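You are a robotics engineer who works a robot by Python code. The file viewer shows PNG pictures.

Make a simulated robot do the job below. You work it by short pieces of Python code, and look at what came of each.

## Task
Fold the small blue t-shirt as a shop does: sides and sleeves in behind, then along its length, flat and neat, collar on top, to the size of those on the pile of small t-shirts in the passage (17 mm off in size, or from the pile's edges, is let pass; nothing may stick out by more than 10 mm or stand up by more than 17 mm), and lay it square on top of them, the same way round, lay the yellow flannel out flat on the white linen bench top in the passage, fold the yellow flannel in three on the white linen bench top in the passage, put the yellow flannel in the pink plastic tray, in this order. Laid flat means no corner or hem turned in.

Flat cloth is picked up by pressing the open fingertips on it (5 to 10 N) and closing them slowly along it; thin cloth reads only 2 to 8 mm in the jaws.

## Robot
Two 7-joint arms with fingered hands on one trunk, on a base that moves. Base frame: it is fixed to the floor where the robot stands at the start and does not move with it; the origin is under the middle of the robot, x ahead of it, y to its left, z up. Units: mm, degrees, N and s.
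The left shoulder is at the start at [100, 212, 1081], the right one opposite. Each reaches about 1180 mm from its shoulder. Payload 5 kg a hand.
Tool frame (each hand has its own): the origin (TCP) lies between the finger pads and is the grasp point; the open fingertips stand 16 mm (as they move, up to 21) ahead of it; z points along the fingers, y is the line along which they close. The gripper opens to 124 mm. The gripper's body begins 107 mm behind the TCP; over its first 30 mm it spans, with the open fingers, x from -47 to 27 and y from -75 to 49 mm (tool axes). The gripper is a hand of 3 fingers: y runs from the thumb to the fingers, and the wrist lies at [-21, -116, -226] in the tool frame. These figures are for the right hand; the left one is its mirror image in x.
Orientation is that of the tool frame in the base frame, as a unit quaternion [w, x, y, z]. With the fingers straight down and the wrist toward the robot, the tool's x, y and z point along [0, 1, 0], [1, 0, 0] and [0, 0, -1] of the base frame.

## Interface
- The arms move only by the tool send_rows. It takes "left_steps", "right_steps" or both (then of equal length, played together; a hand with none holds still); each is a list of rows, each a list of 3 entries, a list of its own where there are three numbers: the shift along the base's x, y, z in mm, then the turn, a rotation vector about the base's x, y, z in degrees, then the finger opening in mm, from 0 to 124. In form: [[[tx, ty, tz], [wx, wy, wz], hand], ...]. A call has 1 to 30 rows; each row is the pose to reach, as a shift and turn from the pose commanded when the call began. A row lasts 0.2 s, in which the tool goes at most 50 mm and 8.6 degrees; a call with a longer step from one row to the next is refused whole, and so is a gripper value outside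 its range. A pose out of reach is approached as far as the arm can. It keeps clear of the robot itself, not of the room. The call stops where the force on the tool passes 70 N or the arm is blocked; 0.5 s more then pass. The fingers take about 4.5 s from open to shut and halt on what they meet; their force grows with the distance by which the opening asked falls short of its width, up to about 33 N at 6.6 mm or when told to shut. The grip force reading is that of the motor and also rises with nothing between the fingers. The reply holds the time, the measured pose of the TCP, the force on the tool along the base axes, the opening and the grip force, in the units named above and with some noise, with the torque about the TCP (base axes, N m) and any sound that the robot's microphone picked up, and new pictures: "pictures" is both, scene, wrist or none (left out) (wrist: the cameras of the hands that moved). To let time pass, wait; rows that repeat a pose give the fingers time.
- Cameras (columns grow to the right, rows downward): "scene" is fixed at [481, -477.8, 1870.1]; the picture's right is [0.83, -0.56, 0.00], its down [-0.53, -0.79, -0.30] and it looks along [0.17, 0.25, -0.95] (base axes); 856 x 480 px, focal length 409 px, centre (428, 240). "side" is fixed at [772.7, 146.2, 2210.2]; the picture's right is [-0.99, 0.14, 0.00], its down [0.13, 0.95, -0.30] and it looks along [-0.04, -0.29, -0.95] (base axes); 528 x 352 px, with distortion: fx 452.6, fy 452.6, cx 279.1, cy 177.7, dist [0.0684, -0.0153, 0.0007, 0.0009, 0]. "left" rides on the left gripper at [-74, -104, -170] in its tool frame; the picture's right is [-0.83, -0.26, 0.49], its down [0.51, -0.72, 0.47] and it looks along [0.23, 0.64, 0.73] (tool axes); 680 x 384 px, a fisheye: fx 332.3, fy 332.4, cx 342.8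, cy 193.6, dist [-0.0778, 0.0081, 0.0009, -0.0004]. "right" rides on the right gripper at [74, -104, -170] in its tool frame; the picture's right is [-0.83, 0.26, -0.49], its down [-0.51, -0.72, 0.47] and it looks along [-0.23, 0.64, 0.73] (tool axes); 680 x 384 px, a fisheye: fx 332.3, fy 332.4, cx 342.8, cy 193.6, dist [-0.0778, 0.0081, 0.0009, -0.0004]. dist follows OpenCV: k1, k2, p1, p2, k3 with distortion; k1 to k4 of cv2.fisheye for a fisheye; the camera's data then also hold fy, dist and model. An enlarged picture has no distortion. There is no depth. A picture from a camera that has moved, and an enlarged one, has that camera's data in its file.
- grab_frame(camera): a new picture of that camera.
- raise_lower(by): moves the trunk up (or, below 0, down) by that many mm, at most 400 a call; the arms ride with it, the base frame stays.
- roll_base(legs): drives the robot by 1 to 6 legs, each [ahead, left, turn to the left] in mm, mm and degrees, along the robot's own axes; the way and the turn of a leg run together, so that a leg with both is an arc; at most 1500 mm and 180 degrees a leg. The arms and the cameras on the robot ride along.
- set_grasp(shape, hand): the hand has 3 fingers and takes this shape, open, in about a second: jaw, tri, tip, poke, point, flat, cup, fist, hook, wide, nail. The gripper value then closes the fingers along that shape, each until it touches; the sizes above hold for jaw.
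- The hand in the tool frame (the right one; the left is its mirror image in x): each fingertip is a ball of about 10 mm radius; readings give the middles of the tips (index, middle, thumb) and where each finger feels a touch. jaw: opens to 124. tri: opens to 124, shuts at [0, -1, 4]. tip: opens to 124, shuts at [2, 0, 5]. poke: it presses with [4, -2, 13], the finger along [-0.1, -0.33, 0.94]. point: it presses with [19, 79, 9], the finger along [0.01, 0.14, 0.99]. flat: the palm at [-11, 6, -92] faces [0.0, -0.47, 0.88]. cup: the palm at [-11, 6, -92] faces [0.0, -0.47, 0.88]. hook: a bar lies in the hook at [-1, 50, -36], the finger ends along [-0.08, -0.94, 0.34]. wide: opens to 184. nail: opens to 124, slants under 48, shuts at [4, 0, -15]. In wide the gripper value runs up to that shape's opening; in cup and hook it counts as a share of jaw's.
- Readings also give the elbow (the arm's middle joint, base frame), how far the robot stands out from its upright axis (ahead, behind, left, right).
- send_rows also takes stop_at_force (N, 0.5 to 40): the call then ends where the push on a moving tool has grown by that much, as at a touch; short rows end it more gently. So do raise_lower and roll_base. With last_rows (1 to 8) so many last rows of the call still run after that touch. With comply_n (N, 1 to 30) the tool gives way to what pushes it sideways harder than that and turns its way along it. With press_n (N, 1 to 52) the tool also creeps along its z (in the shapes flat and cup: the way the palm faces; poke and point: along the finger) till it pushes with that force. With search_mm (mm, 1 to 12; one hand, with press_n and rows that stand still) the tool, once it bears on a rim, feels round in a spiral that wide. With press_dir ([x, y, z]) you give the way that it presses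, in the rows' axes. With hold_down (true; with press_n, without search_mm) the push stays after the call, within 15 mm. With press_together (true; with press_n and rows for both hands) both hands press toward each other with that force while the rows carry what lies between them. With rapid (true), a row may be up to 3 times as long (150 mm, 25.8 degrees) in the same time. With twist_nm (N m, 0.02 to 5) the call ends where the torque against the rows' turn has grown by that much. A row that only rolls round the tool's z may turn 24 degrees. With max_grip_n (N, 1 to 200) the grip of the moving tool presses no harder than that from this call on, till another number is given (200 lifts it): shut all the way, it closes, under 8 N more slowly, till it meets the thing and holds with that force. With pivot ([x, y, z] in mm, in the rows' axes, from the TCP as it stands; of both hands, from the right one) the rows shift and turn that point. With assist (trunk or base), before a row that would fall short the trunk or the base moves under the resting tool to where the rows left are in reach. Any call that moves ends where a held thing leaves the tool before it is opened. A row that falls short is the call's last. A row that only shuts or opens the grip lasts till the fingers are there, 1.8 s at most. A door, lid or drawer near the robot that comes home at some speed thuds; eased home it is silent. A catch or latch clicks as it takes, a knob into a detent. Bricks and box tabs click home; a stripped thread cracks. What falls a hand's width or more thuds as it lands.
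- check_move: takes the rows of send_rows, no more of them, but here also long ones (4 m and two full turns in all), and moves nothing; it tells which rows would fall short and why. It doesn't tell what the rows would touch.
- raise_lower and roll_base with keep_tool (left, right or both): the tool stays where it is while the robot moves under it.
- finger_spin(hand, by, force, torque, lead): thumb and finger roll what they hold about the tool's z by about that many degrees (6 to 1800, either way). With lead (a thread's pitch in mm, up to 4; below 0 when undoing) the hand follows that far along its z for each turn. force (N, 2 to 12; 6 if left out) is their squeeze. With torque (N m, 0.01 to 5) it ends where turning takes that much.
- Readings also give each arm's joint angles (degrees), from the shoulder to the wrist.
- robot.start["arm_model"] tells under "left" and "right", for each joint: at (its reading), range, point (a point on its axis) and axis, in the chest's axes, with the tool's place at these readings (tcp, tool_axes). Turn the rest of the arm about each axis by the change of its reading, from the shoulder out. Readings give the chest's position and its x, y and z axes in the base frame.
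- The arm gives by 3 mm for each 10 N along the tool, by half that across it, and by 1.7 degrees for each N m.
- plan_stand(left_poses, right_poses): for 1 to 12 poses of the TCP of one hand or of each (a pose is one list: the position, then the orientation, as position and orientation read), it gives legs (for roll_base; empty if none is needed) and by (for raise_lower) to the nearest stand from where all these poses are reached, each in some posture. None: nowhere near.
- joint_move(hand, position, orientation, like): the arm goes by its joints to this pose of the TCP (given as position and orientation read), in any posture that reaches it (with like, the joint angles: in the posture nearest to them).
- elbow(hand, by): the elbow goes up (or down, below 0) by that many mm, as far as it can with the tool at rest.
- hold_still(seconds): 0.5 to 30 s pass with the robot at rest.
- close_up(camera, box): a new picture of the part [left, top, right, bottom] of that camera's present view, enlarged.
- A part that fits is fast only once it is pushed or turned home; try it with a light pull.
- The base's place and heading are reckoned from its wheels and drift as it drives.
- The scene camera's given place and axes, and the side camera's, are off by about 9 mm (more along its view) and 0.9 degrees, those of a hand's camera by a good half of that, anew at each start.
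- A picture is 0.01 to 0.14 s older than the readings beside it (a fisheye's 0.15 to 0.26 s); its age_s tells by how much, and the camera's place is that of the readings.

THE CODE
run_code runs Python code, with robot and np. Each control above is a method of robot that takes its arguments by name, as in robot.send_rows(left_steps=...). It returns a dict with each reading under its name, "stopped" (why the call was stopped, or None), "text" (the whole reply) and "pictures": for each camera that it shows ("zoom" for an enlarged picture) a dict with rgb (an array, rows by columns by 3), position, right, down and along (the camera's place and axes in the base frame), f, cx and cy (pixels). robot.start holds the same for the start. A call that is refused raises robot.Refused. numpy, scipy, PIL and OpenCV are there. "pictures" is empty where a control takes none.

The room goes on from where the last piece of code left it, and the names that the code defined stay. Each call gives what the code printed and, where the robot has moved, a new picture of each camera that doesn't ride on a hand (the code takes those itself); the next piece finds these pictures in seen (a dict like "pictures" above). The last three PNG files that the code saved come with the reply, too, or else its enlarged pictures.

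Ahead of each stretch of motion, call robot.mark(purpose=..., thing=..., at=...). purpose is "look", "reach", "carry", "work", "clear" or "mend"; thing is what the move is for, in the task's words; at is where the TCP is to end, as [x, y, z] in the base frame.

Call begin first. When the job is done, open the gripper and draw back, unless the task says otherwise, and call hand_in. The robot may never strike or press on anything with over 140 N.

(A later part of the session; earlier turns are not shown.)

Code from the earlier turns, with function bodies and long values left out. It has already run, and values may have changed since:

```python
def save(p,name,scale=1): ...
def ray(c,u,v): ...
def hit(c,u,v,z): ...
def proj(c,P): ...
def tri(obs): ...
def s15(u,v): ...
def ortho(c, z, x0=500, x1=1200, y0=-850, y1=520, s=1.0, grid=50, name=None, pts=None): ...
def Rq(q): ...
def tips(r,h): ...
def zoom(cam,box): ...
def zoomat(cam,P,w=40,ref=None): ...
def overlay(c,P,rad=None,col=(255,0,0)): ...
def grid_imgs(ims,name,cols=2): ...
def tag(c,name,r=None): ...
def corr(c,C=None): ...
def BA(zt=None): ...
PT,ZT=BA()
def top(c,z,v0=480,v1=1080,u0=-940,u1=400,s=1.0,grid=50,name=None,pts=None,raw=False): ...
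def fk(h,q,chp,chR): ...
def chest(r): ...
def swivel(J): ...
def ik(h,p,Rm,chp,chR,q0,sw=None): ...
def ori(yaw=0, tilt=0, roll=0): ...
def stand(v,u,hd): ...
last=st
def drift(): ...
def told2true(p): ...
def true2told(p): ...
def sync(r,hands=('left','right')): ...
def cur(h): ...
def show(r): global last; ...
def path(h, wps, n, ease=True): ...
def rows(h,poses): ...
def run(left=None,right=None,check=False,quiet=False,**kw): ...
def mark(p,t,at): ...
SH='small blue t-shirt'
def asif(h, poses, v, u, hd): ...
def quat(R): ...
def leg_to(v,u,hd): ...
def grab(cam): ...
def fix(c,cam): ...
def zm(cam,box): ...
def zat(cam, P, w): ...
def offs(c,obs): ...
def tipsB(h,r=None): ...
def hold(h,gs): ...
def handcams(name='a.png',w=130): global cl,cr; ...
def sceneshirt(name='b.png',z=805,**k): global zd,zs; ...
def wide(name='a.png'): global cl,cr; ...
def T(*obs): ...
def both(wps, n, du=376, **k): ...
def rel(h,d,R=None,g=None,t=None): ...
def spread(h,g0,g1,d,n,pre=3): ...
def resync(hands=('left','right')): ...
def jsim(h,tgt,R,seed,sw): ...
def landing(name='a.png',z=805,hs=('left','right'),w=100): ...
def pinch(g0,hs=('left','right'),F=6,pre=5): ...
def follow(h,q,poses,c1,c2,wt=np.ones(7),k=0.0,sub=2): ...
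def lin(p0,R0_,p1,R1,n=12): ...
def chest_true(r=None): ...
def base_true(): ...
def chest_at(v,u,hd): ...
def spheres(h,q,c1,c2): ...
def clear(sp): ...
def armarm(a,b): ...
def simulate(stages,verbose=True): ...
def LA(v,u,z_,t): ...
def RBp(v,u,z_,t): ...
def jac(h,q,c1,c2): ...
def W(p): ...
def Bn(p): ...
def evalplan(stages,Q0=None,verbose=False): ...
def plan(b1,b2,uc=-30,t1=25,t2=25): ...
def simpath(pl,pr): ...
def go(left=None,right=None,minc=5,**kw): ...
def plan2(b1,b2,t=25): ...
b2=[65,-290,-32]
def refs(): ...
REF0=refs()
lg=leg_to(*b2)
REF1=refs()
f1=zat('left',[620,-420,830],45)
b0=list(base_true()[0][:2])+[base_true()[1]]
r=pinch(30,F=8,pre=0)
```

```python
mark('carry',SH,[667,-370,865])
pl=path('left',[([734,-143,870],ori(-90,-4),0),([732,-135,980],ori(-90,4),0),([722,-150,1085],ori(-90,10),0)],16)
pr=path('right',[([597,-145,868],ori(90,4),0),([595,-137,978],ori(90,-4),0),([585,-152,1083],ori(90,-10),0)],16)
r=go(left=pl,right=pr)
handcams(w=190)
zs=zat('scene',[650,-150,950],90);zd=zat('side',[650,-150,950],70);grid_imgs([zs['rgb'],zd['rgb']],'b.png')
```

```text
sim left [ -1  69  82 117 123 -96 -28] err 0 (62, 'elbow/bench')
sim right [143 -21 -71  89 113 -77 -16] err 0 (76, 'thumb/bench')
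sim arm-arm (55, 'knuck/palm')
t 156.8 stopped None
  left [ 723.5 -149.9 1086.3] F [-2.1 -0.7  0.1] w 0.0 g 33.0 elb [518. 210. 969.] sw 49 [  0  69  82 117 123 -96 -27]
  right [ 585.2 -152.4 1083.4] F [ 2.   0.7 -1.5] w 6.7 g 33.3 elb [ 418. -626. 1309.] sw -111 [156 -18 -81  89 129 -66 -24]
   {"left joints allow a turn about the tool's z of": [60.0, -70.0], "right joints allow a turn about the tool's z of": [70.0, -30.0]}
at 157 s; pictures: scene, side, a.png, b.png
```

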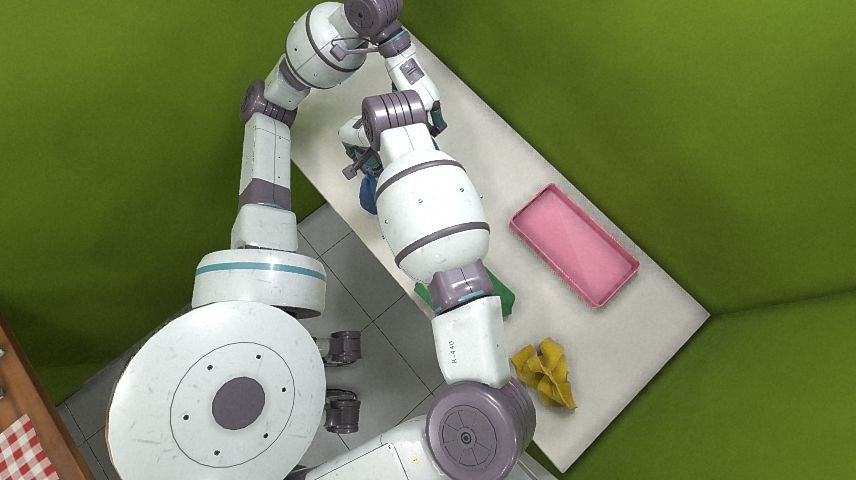

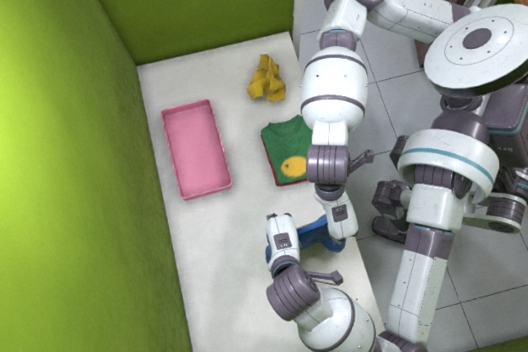

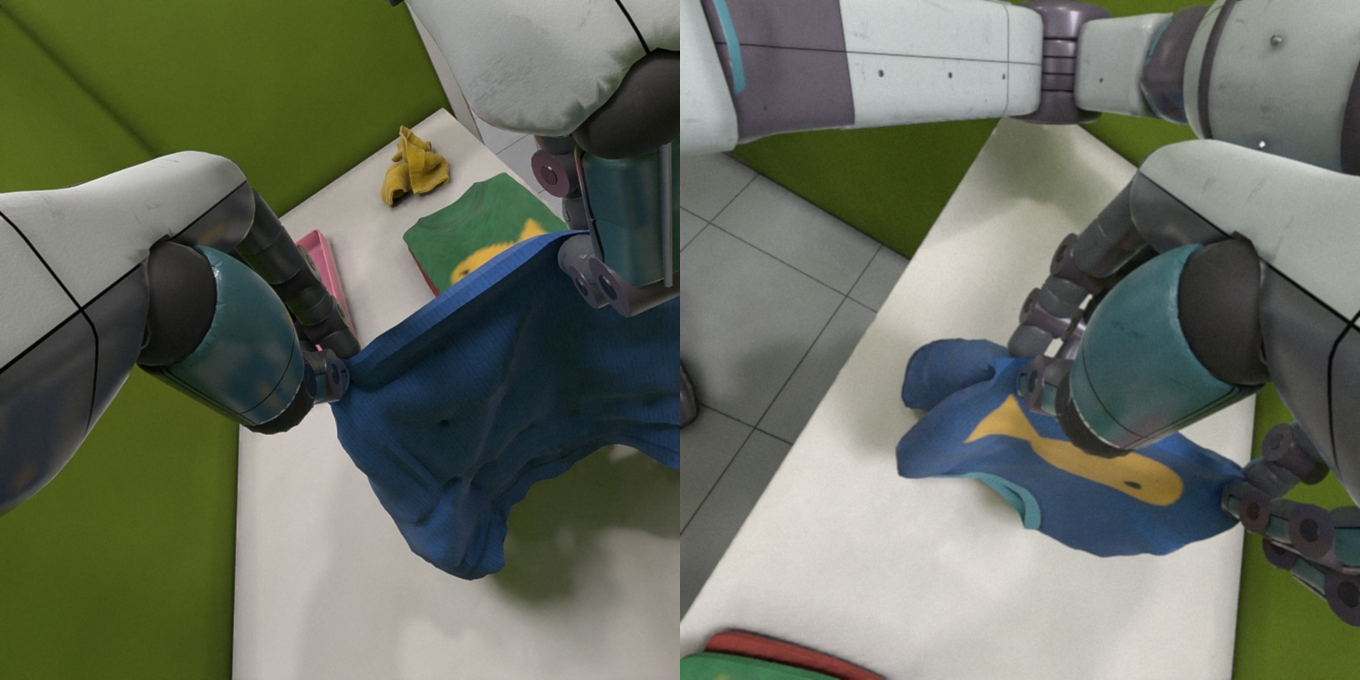

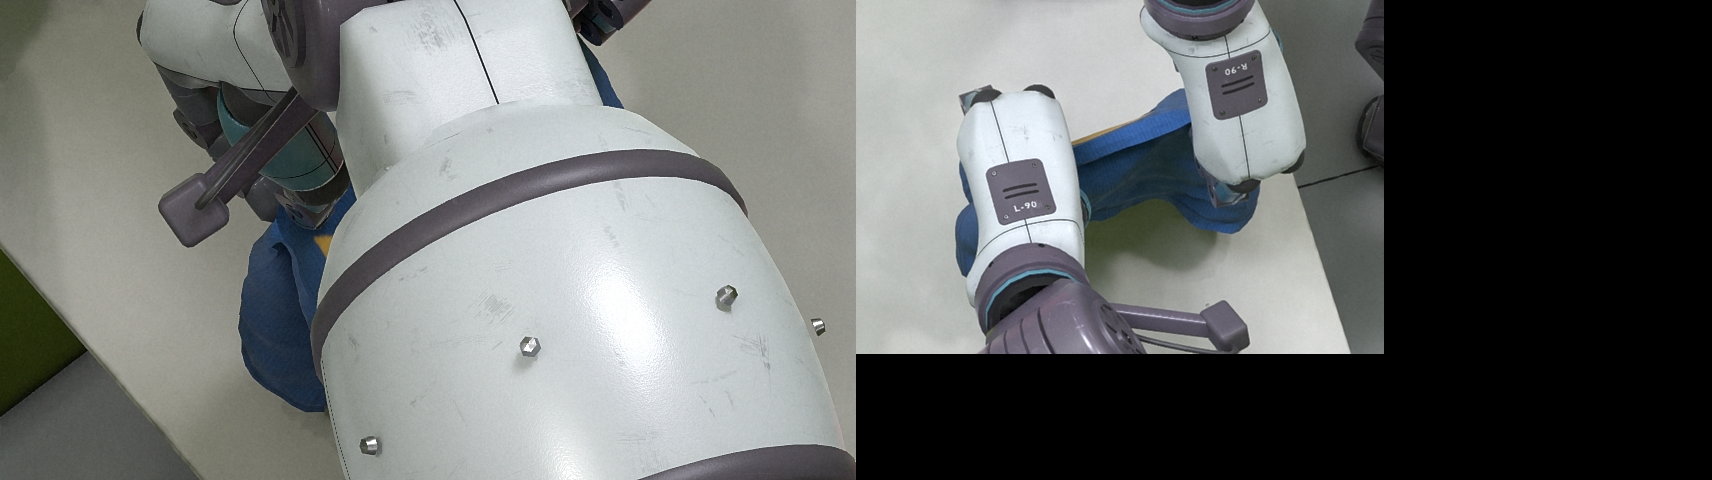

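```python
pl=path('left',[([690,-330,1095],ori(-90,16),0),([667,-600,1092],ori(-90,22),0)],16)
pr=path('right',[([555,-332,1093],ori(90,-16),0),([532,-602,1090],ori(90,-22),0)],16)
r=go(left=pl,right=pr)
cl=zm('left',[320,150,600,384]);cr=zm('right',[80,150,360,384]);grid_imgs([cl['rgb'],cr['rgb']],'a.png')
zs=zat('scene',[600,-600,900],90);zd=zat('side',[600,-600,930],60);save(zs,'b.png');save(zd,'c.png',1.5)
```

```text
sim left [-10 112  65 124 106 -35   6] err 0 (86, 'elbow/Lwall')
sim right [151  24 -86 106 126 -87 -45] err 0 (49, 'barrel/Rwall')
sim arm-arm (52, 'knuck/palm')
t 161.4 stopped None
  left [ 666.7 -600.3 1091.8] F [-1.5 -0.6 -0.1] w 0.0 g 33.0 elb [ 684.   32. 1212.] sw 95 [-11 112  66 124 105 -35   7]
  right [ 531.9 -602.7 1089.9] F [ 0.9  0.9 -1.5] w 6.5 g 33.1 elb [ 228. -909. 1251.] sw -95 [148  24 -82 106 124 -90 -43]
   {"left joints allow a turn about the tool's z of": [180.0, -70.0], "right joints allow a turn about the tool's z of": [160.0, -90.0]}
at 162 s; pictures: scene, side, a.png, b.png, c.png
```

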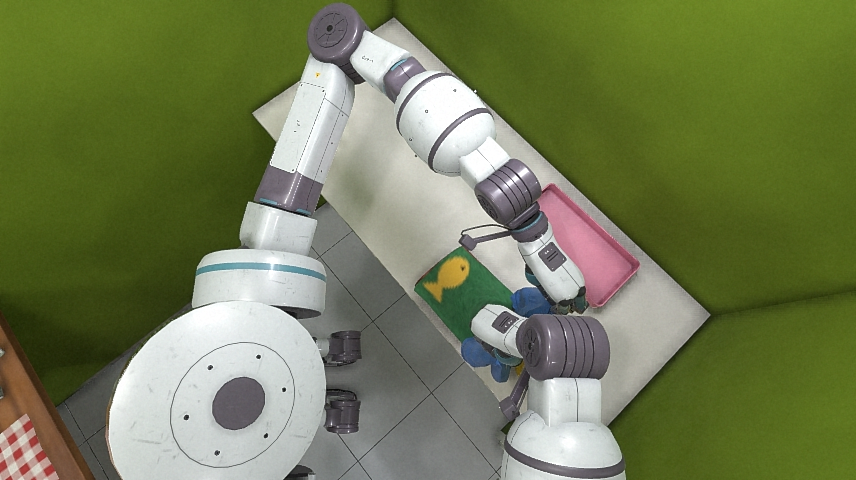

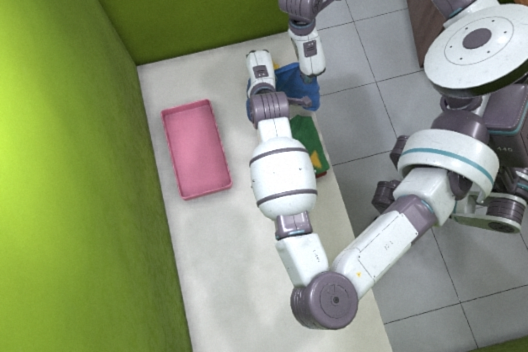

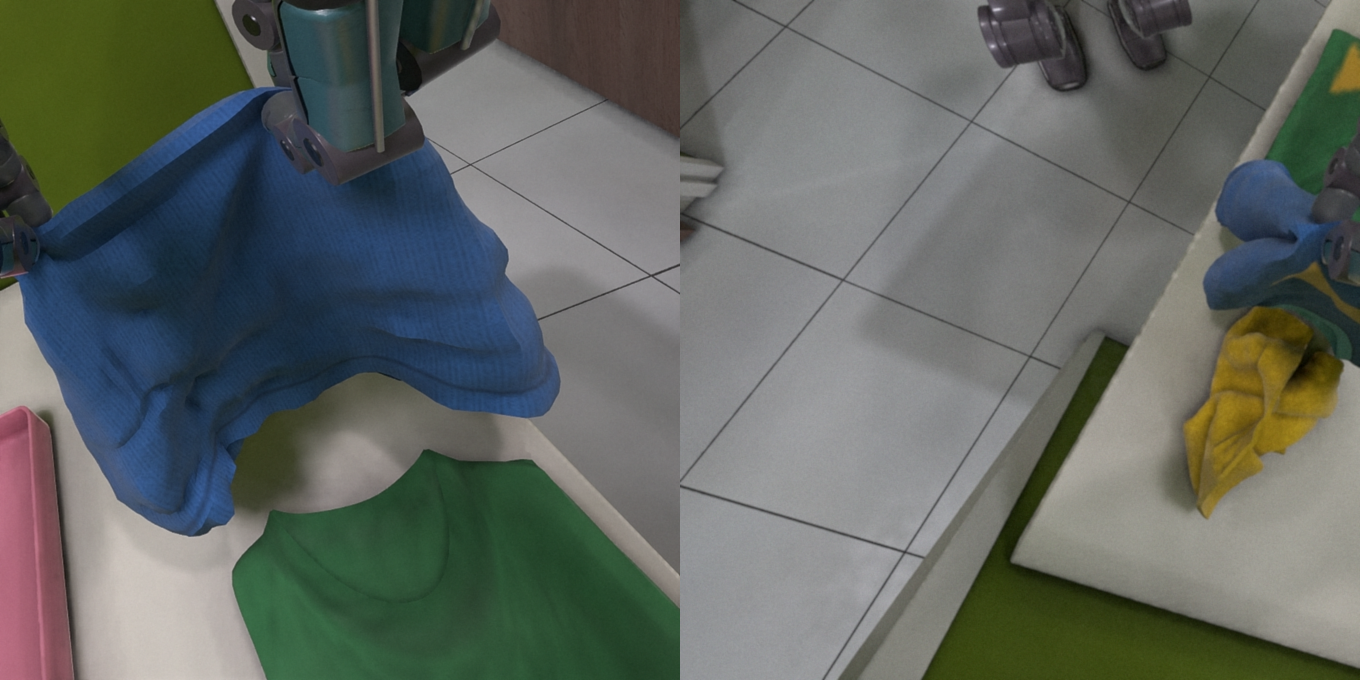

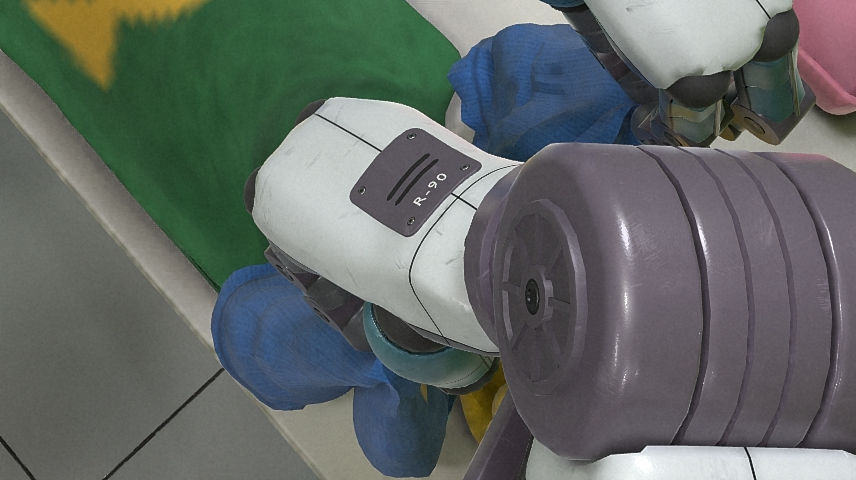

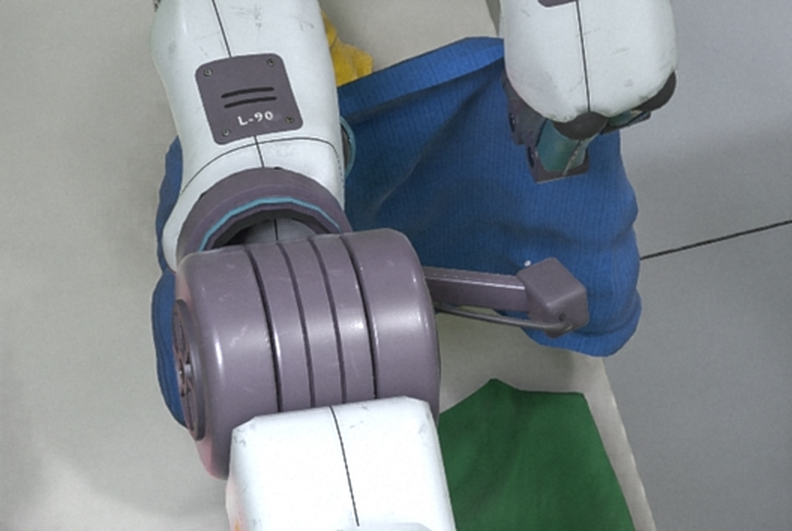

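```python
print('near hem',T((cl,540,415),(zd,*s15(605,355)),(zs,225,280)))
print('near hem',T((cr,570,162),(zs,235,272)))
print('near hem out',T((cr,537,205),(zs,222,365)))
print('far hem',T((cl,222,524),(zs,449,75)))
print('near shoulder',T((cr,530,307),(zs,432,475)))
cr2=zm('right',[250,200,450,384]);save(cr2,'a.png')
```

```text
near hem (array([ 511.7, -549. ,  898.1]), [4.1, 3.8, 0.6])
near hem (array([ 509.1, -550.2,  869.9]), [12.3, 12.3])
near hem out (array([ 499.9, -585.7,  713.3]), [2.4, 2.4])
far hem (array([ 665.3, -549. ,  906.2]), [3.3, 3.3])
near shoulder (array([ 521. , -673.3,  919.5]), [2.6, 2.6])
at 164 s; pictures: a.png
```

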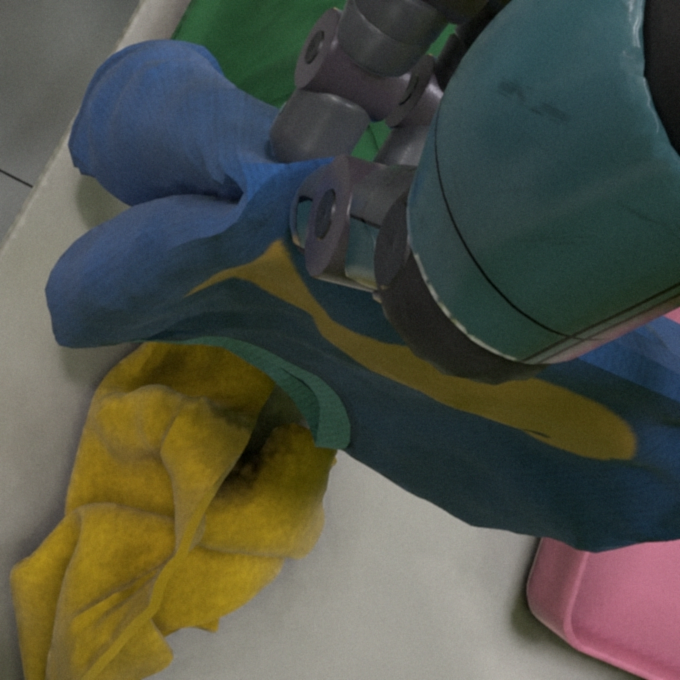

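```python
def pair(wps,n,vl=667,vr=532,**k):
    return (path('left',[([vl,u,z_+1],ori(-90,t),0) for u,z_,t in wps],n,**k),path('right',[([vr,u-2,z_-1],ori(90,-t),0) for u,z_,t in wps],n,**k))
pl,pr=pair([(-618,1060,22),(-612,1024,22),(-590,1012,22),(-535,995,23),(-470,955,25)],18)
r=go(left=pl,right=pr)
cl=zm('left',[300,120,560,384]);cr=zm('right',[200,160,460,384]);grid_imgs([cl['rgb'],cr['rgb']],'a.png')
zs=zat('scene',[600,-540,870],90);save(zs,'b.png')
```

```text
sim left [-17  88  59 136 103 -34 -12] err 0 (132, 'elbow/Lwall')
sim right [143  12 -89 115 113 -76 -28] err 0 (32, 'barrel/Rwall')
sim arm-arm (52, 'knuck/palm')
t 167.5 stopped None
  left [ 666.7 -470.7  955.6] F [-1.5 -0.2  0. ] w 0.0 g 32.6 elb [ 603.  163. 1071.] sw 86 [-15  88  57 136 103 -34 -11]
  right [ 532.1 -472.   954.2] F [ 0.9  1.2 -1.9] w 6.5 g 33.1 elb [ 320. -855. 1225.] sw -102 [144  12 -90 114 113 -76 -28]
   {"left joints allow a turn about the tool's z of": [180.0, -30.0], "right joints allow a turn about the tool's z of": [180.0, -90.0]}
at 168 s; pictures: scene, side, a.png, b.png
```

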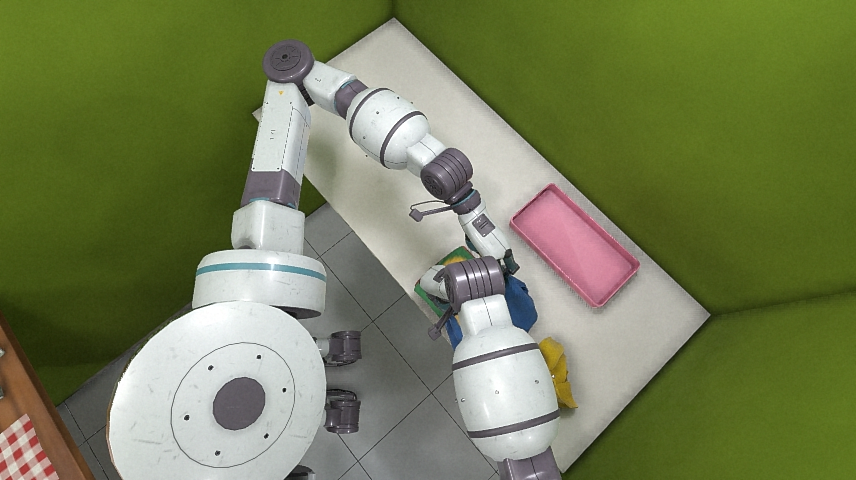

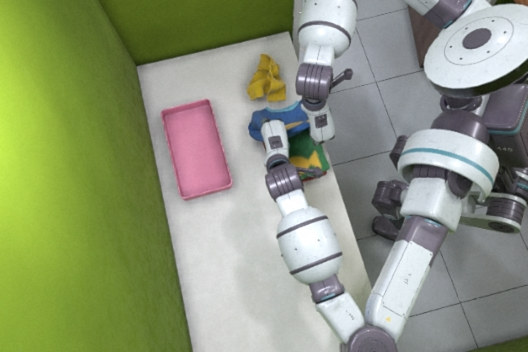

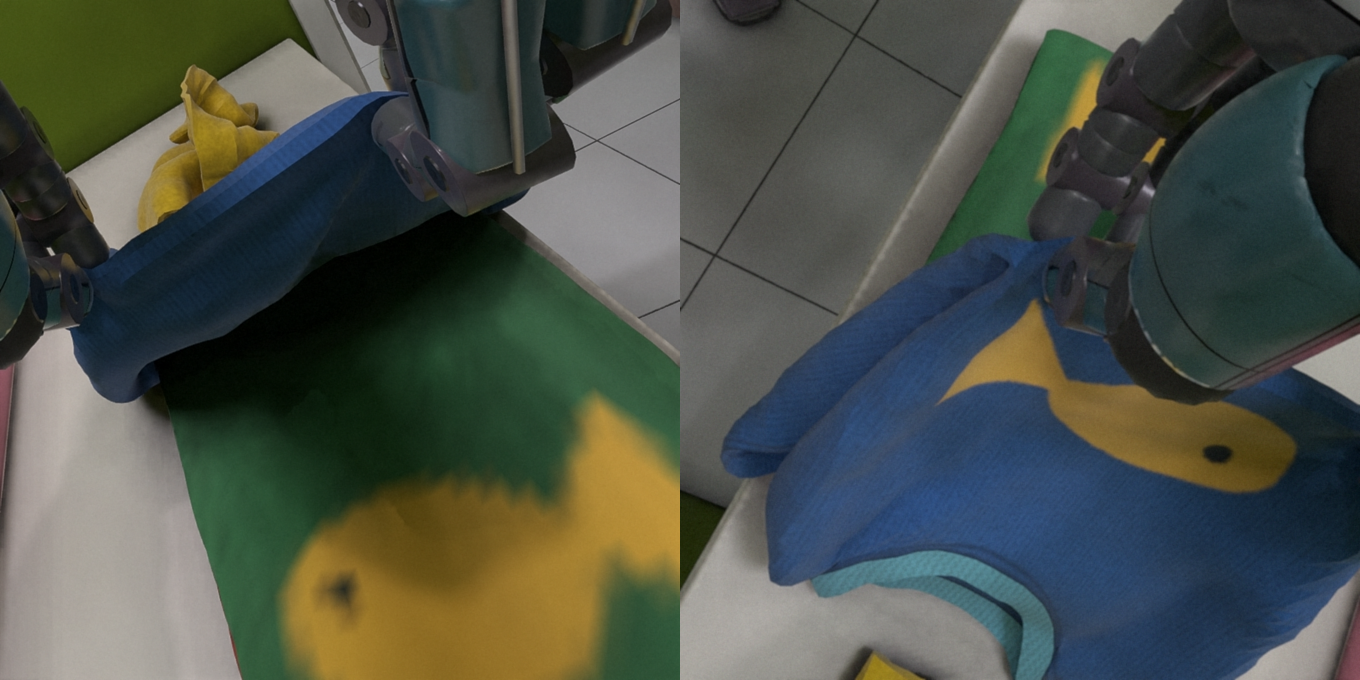

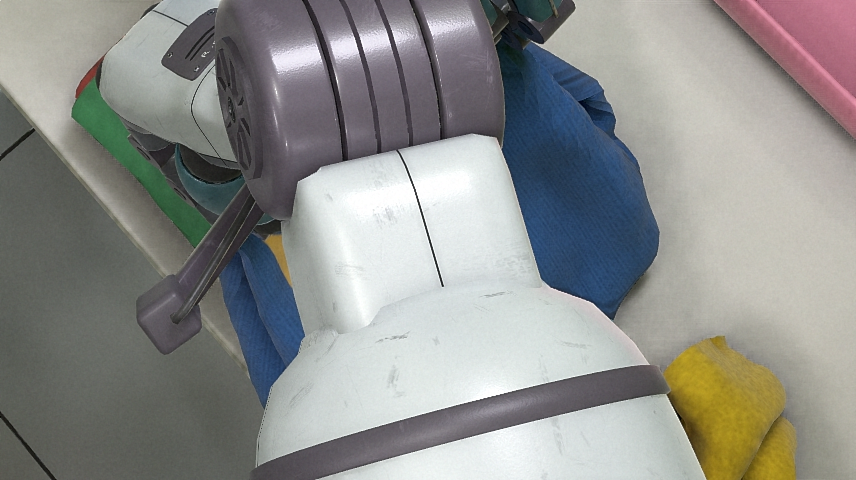

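```python
zd=zat('side',[600,-540,850],60);save(zd,'b.png',1.5)
grid_imgs([top(zd,825,v0=440,v1=800,u0=-680,u1=-320,s=1.8,grid=20),top(zs,825,v0=440,v1=800,u0=-680,u1=-320,s=1.8,grid=20)],'a.png')
cr=zm('right',[240,230,460,384]);save(cr,'c.png')
```

```text
at 168 s; pictures: b.png, a.png, c.png
```

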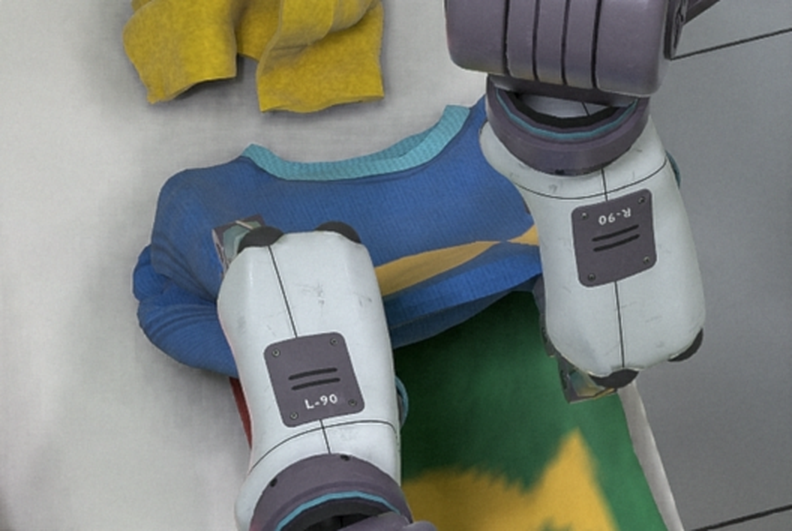

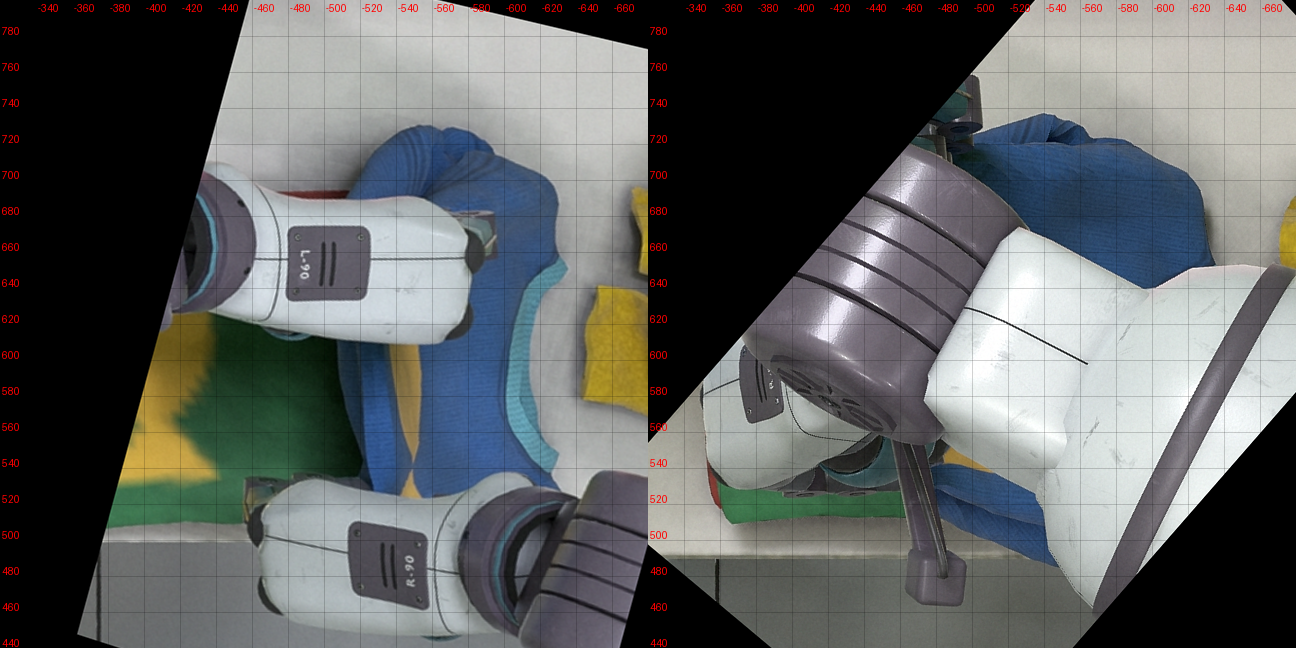

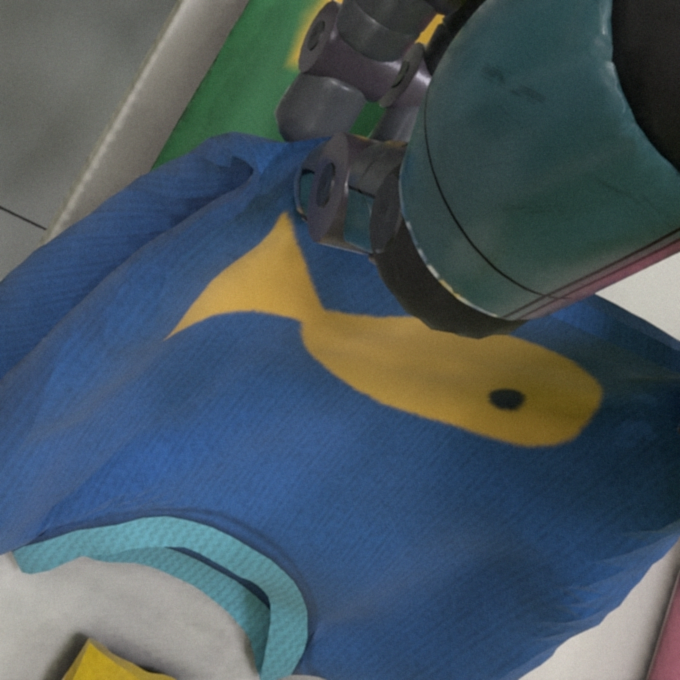

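```python
pl,pr=pair([(-420,915,25),(-378,872,25)],9)
r=go(left=pl,right=pr)
def pileview(name='a.png',z=845):
    global zs,zd
    zs=zat('scene',[600,-470,z],110);zd=zat('side',[600,-470,z],75)
    grid_imgs([top(zd,z,v0=440,v1=780,u0=-660,u1=-300,s=1.9,grid=20),top(zs,z,v0=440,v1=780,u0=-660,u1=-300,s=1.9,grid=20)],name)
pileview()
cl=zat('left',[620,-480,850],120);cr=zat('right',[590,-490,850],140);grid_imgs([cl['rgb'],cr['rgb']],'b.png')
```

```text
sim left [-18  71  53 136 109 -40 -33] err 0 (72, 'elbow/Lwall')
sim right [141   1 -95 114 105 -68 -19] err 0 (58, 'elbow/Rwall')
sim arm-arm (52, 'knuck/palm')
t 170.6 stopped None
  left [ 667.7 -377.2  872.9] F [-1.7 -1.   0.3] w 0.0 g 33.3 elb [502. 224. 990.] sw 82 [-20  71  54 136 110 -39 -33]
  right [ 532.8 -379.9  870.5] F [ 0.9  1.  -1.6] w 6.5 g 32.3 elb [ 388. -791. 1194.] sw -104 [140   0 -95 114 105 -69 -19]
   {"left joints allow a turn about the tool's z of": [180.0, -20.0], "right joints allow a turn about the tool's z of": [100.0, -90.0]}
at 171 s; pictures: scene, side, a.png, b.png
```

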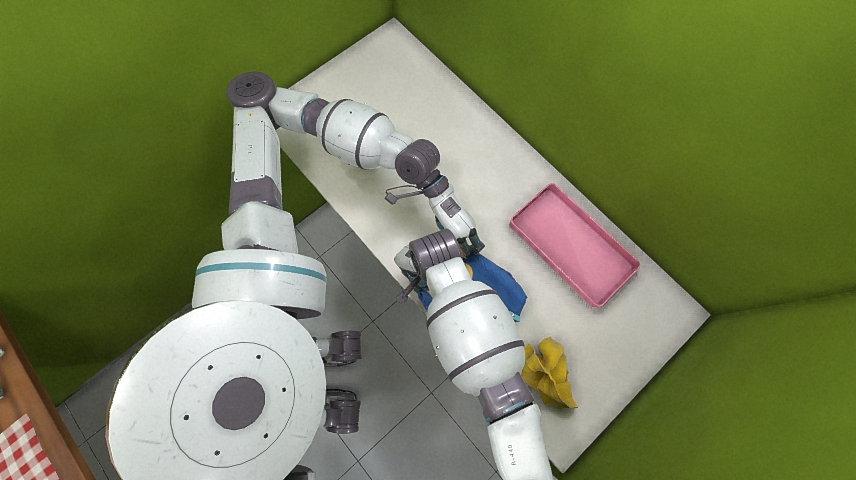

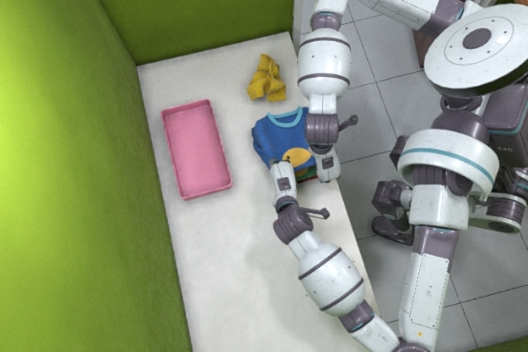

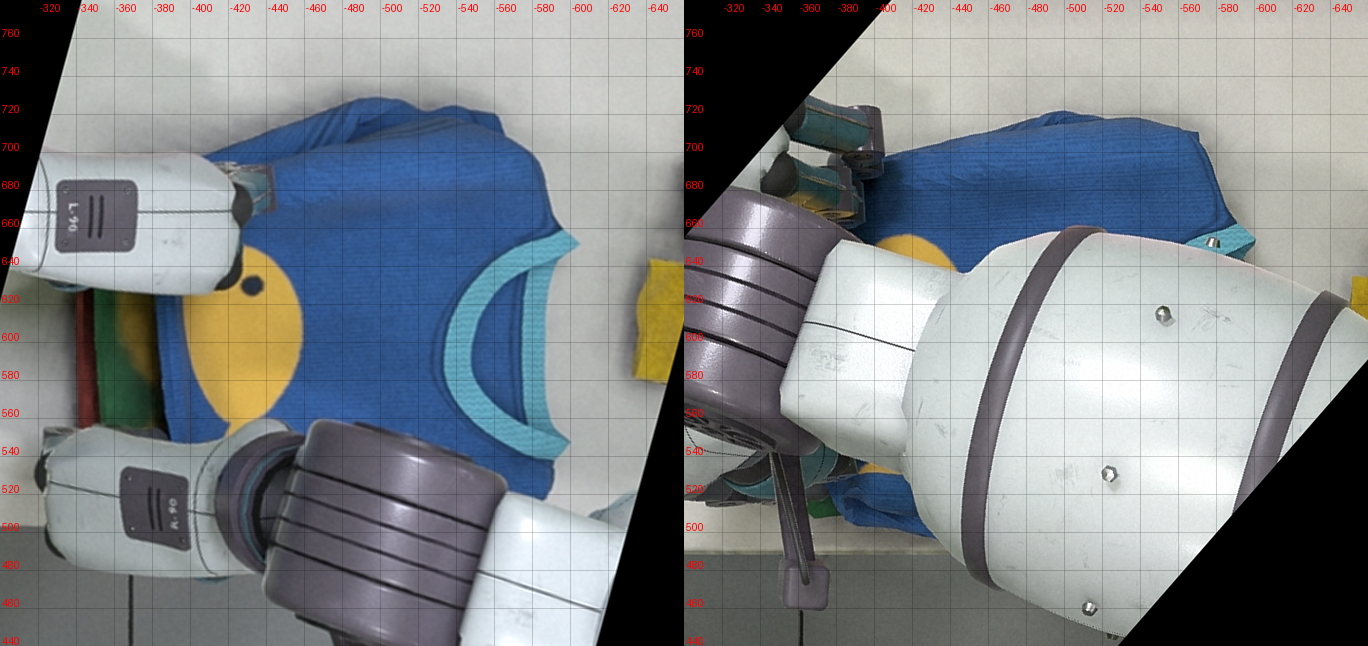

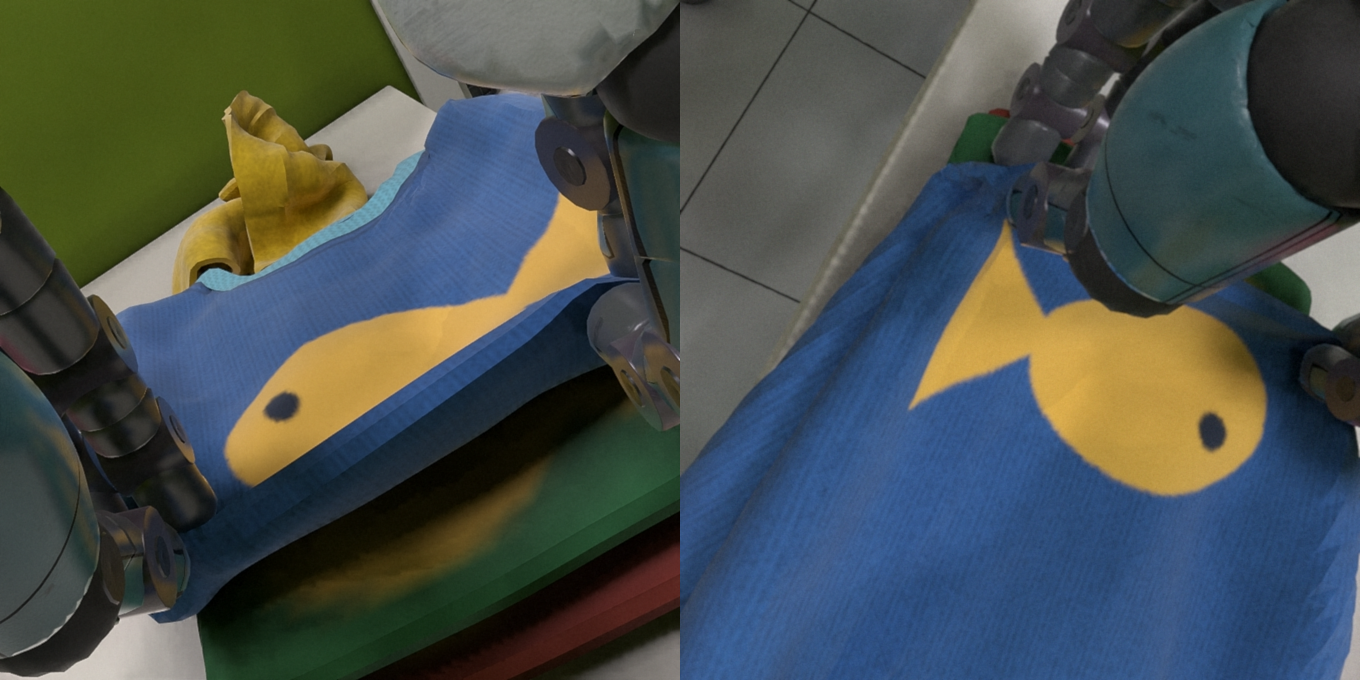

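```python
mark('clear',SH,[667,-340,930])
pl=path('left',[([667,-370,866],None,0,2),([667,-362,868],ori(-90,18),26,6),([675,-335,930],ori(-90,8),36,12)],12,ease=False)
pr=path('right',[([532,-372,864],None,0,2),([532,-364,866],ori(90,-18),26,6),([520,-335,930],ori(85,-8),36,12)],12,ease=False)
r=go(left=pl,right=pr)
pileview()
cl=zat('left',[620,-480,850],100);cr=zat('right',[560,-500,850],150);grid_imgs([cl['rgb'],cr['rgb']],'b.png')
```

```text
sim left [-18  76  69 135 107 -62 -19] err 0 (68, 'elbow/Lwall')
sim right [137   6 -87 117 109 -61 -15] err 0 (47, 'elbow/Rwall')
sim arm-arm (52, 'knuck/palm')
t 173.6 stopped None
  left [ 675.5 -334.7  930.7] F [-0.1 -0.2  0.3] w 33.6 g 0.0 elb [ 537.  210. 1023.] sw 77 [-19  76  70 135 107 -61 -19]
  right [ 519.3 -334.8  930.4] F [ 0.1  0.6 -1. ] w 33.4 g 0.0 elb [ 365. -826. 1177.] sw -97 [138   6 -87 117 109 -61 -15]
   {"left joints allow a turn about the tool's z of": [180.0, -30.0], "right joints allow a turn about the tool's z of": [70.0, -110.0]}
at 174 s; pictures: scene, side, a.png, b.png
```

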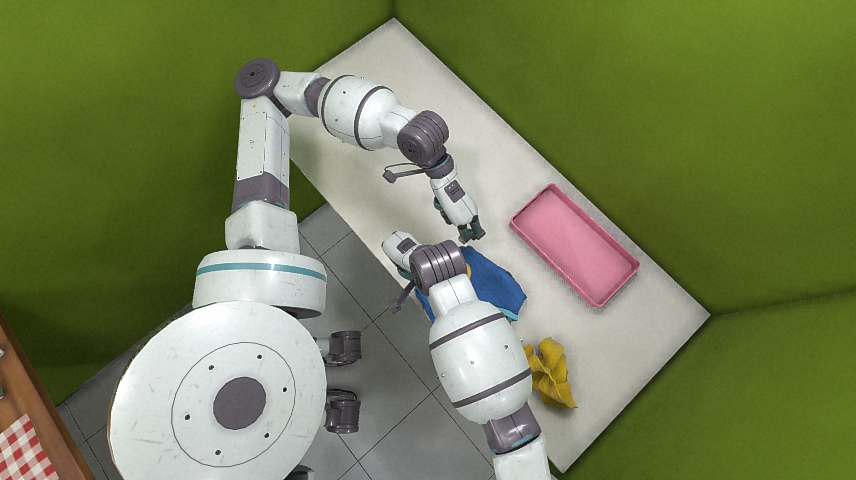

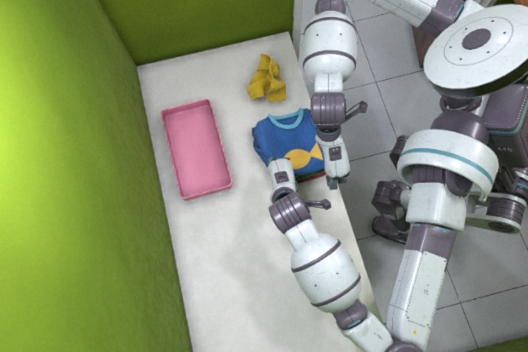

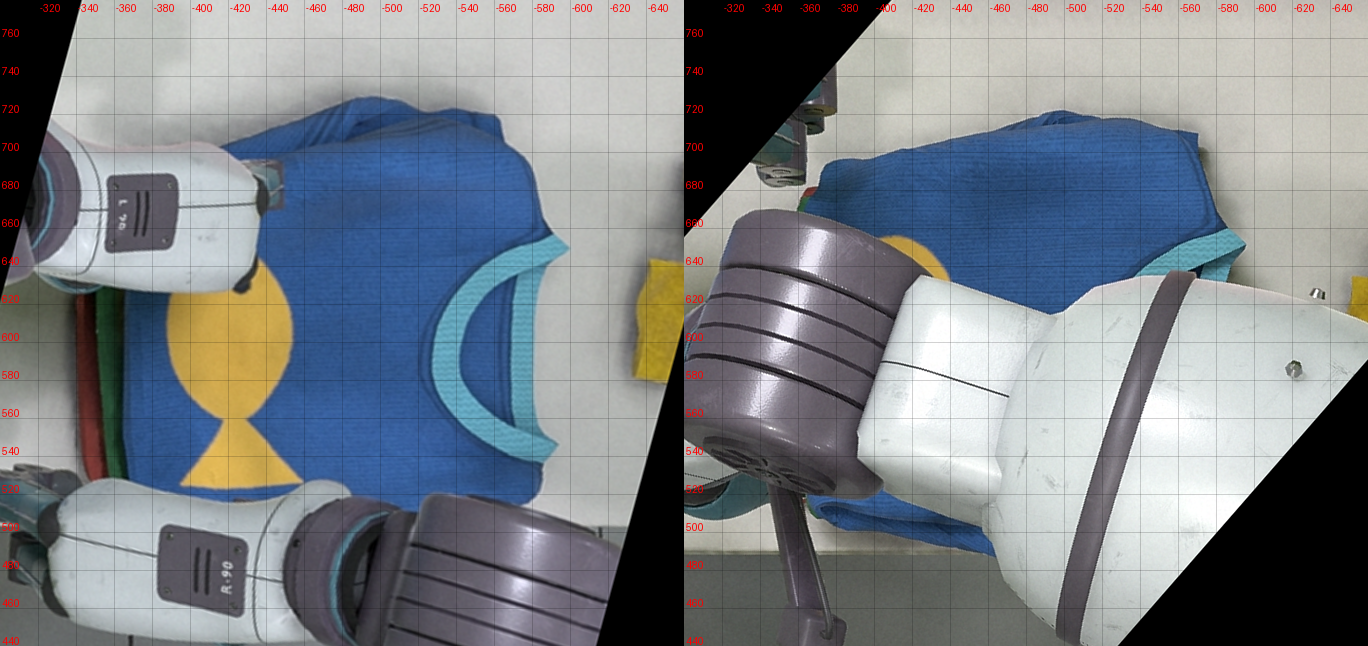

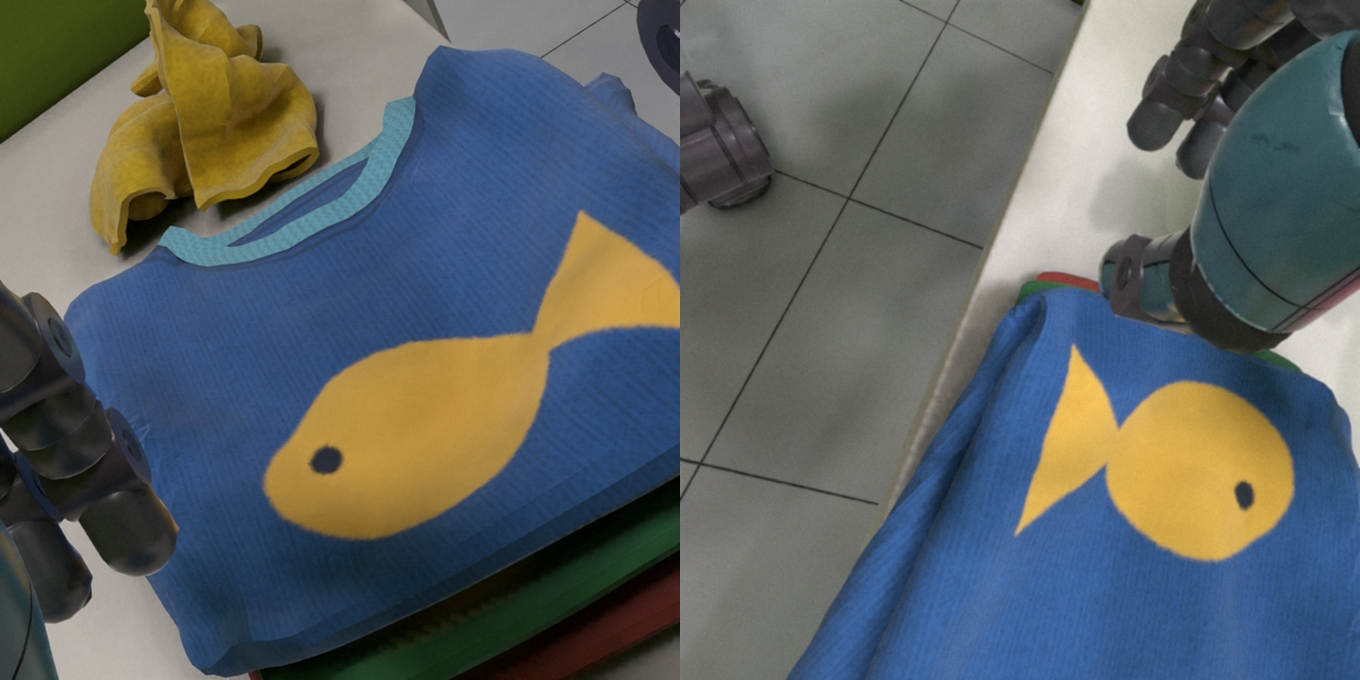

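```python
save(zd,'a.png',1.5)
def tp(c,P): return proj(corr(c),W(P))[0].round(0)
def back(c,v,u,z_): return proj(corr(c),W([v,u,z_]))[0]
for nm,(v,u),(a,b) in [('far tip',(650,-599),(170,227)),('near tip',(546,-593),(386,102)),('eye',(630,-427),(326,460)),('tail',(526,-460),(582,210)),('near sh',(515,-583),(442,46))]:
    print(nm,T((zd,*back(zd,v,u,845)),(cl,a,b)))
c5=zat('right',[500,-560,840],110);c6=zat('left',[720,-520,830],60);grid_imgs([c5['rgb'],c6['rgb']],'b.png')
```

```text
far tip (array([ 650.7, -594.2,  855.6]), [0.5, 0.5])
near tip (array([ 547.7, -589.8,  851.9]), [0.4, 0.4])
eye (array([ 631.4, -422. ,  860.3]), [0.4, 0.4])
tail (array([ 530.5, -451.3,  868.6]), [0.0, 0.0])
near sh (array([ 521.9, -571.5,  870.2]), [1.8, 1.8])
at 174 s; pictures: a.png, b.png
```

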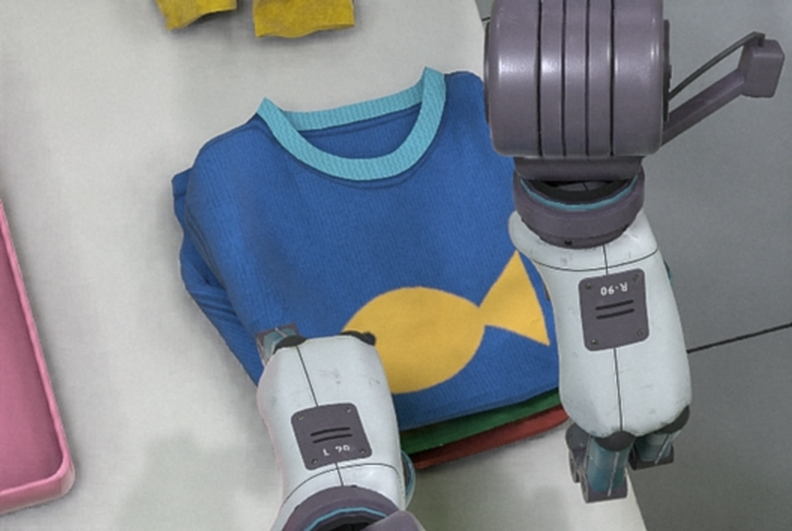

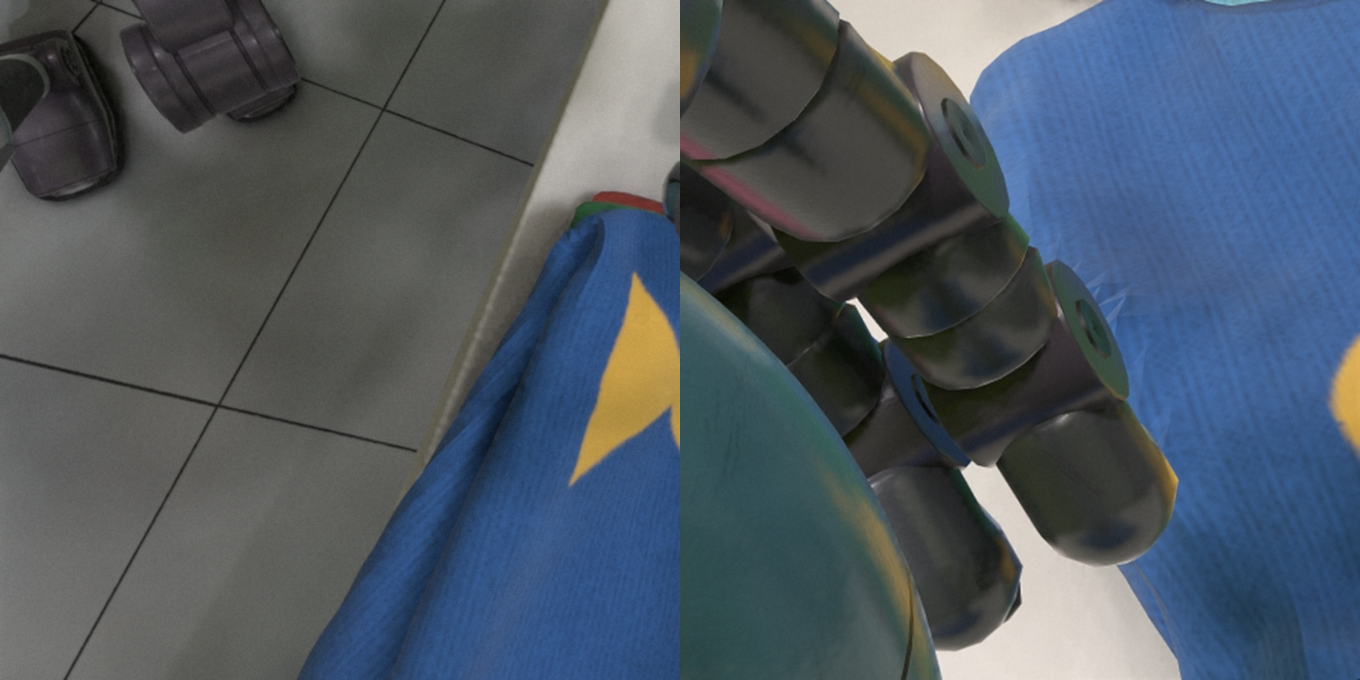

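```python
def plan3(yr,tr,tl=-35):
    return [dict(name='go',left=LA(655,-600,900,tl),right=([540,-600,900],ori(yr,tr)),n=10),
    dict(name='pick',left=LA(652,-578,853,tl),right=([545,-576,850],ori(yr,tr)),n=2),
    dict(name='up',left=LA(652,-380,1040,0),right=([545,-380,1040],ori(yr,0)),n=8),
    dict(name='down',left=LA(652,-165,830,25),right=([545,-165,830],ori(90,-25)),n=8)]
for yr,tr in((90,35),(70,35),(55,35),(70,25)):
    print(yr,tr,evalplan(plan3(yr,tr))[:2])
evalplan(plan3(70,35),verbose=True)[:2]
```

```text
90 35 ((-54, 'go right barrel/Rwall'), 21)
70 35 ((8, 'go right barrel/Rwall'), 21)
55 35 ((12, 'down left barrel/bench'), 22)
70 25 ((2, 'go right barrel/Rwall'), 22)
go arm-arm (56, 'palm/knuck')
     l [-28 140  66 108 106 -76  12] err 0 (109, 'elbow/Lwall') elb [ 735 -204 1236]
     r [103  44 -68 114 134 -52 -60] err 0 (8, 'barrel/Rwall') elb [  75 -974  944]
pick arm-arm (49, 'palm/knuck')
     l [-30 138  63 112 102 -72  14] err 0 (68, 'knuck/pile') elb [ 741 -189 1216]
     r [100  42 -71 114 130 -49 -62] err 0 (10, 'barrel/Rwall') elb [  82 -965  920]
up arm-arm (30, 'knuck/knuck')
     l [-11  92  75 132 112 -72  -3] err 0 (78, 'knuck/pile') elb [ 620  146 1107]
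     r [144  15 -82 116 116 -57  -8] err 0 (14, 'barrel/Rwall') elb [ 298 -874 1225]
down arm-arm (27, 'knuck/palm')
     l [-14  40  65 129 119 -74 -56] err 0 (12, 'barrel/bench') elb [299 227 847]
     r [120 -22 -87 101  87 -84  -7] err 21 (64, 'elbow/Rwall') elb [ 475 -629 1035]
at 174 s; pictures: none, as the robot has not moved
```

```python
pl=path('left',[([640,-450,935],ori(-90,0),45),([600,-556,900],ori(-90,-12),50),([600,-556,863],None,50)],16)
pr=path('right',[([440,-350,960],ori(60,-5),40),([385,-380,985],ori(35,0),40)],16)
mark('mend',SH,[600,-556,862])
r=go(left=pl,right=pr)
cl=zat('left',[600,-556,855],110);cr=zat('right',[600,-500,850],110);grid_imgs([cl['rgb'],cr['rgb']],'b.png')
pileview()
```

```text
sim left [-27 123  64 130  89 -55  23] err 0 (75, 'knuck/pile')
sim right [ 104   -2  -49  143   73 -113   49] err 34 (49, 'elbow/Rwall')
sim arm-arm (50, 'cam/knuck')
Traceback (most recent call last):
  File "code83", line 5, in <module>
    r=go(left=pl,right=pr)
  File "code63", line 11, in go
    if not ok or aa[0]<0: raise RuntimeError('not run: clearance')
                          ^^^^^^^^^^^^^^^^^^^^^^^^^^^^^^^^^^^^^^^^
RuntimeError: not run: clearance
at 174 s; pictures: none, as the robot has not moved
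```

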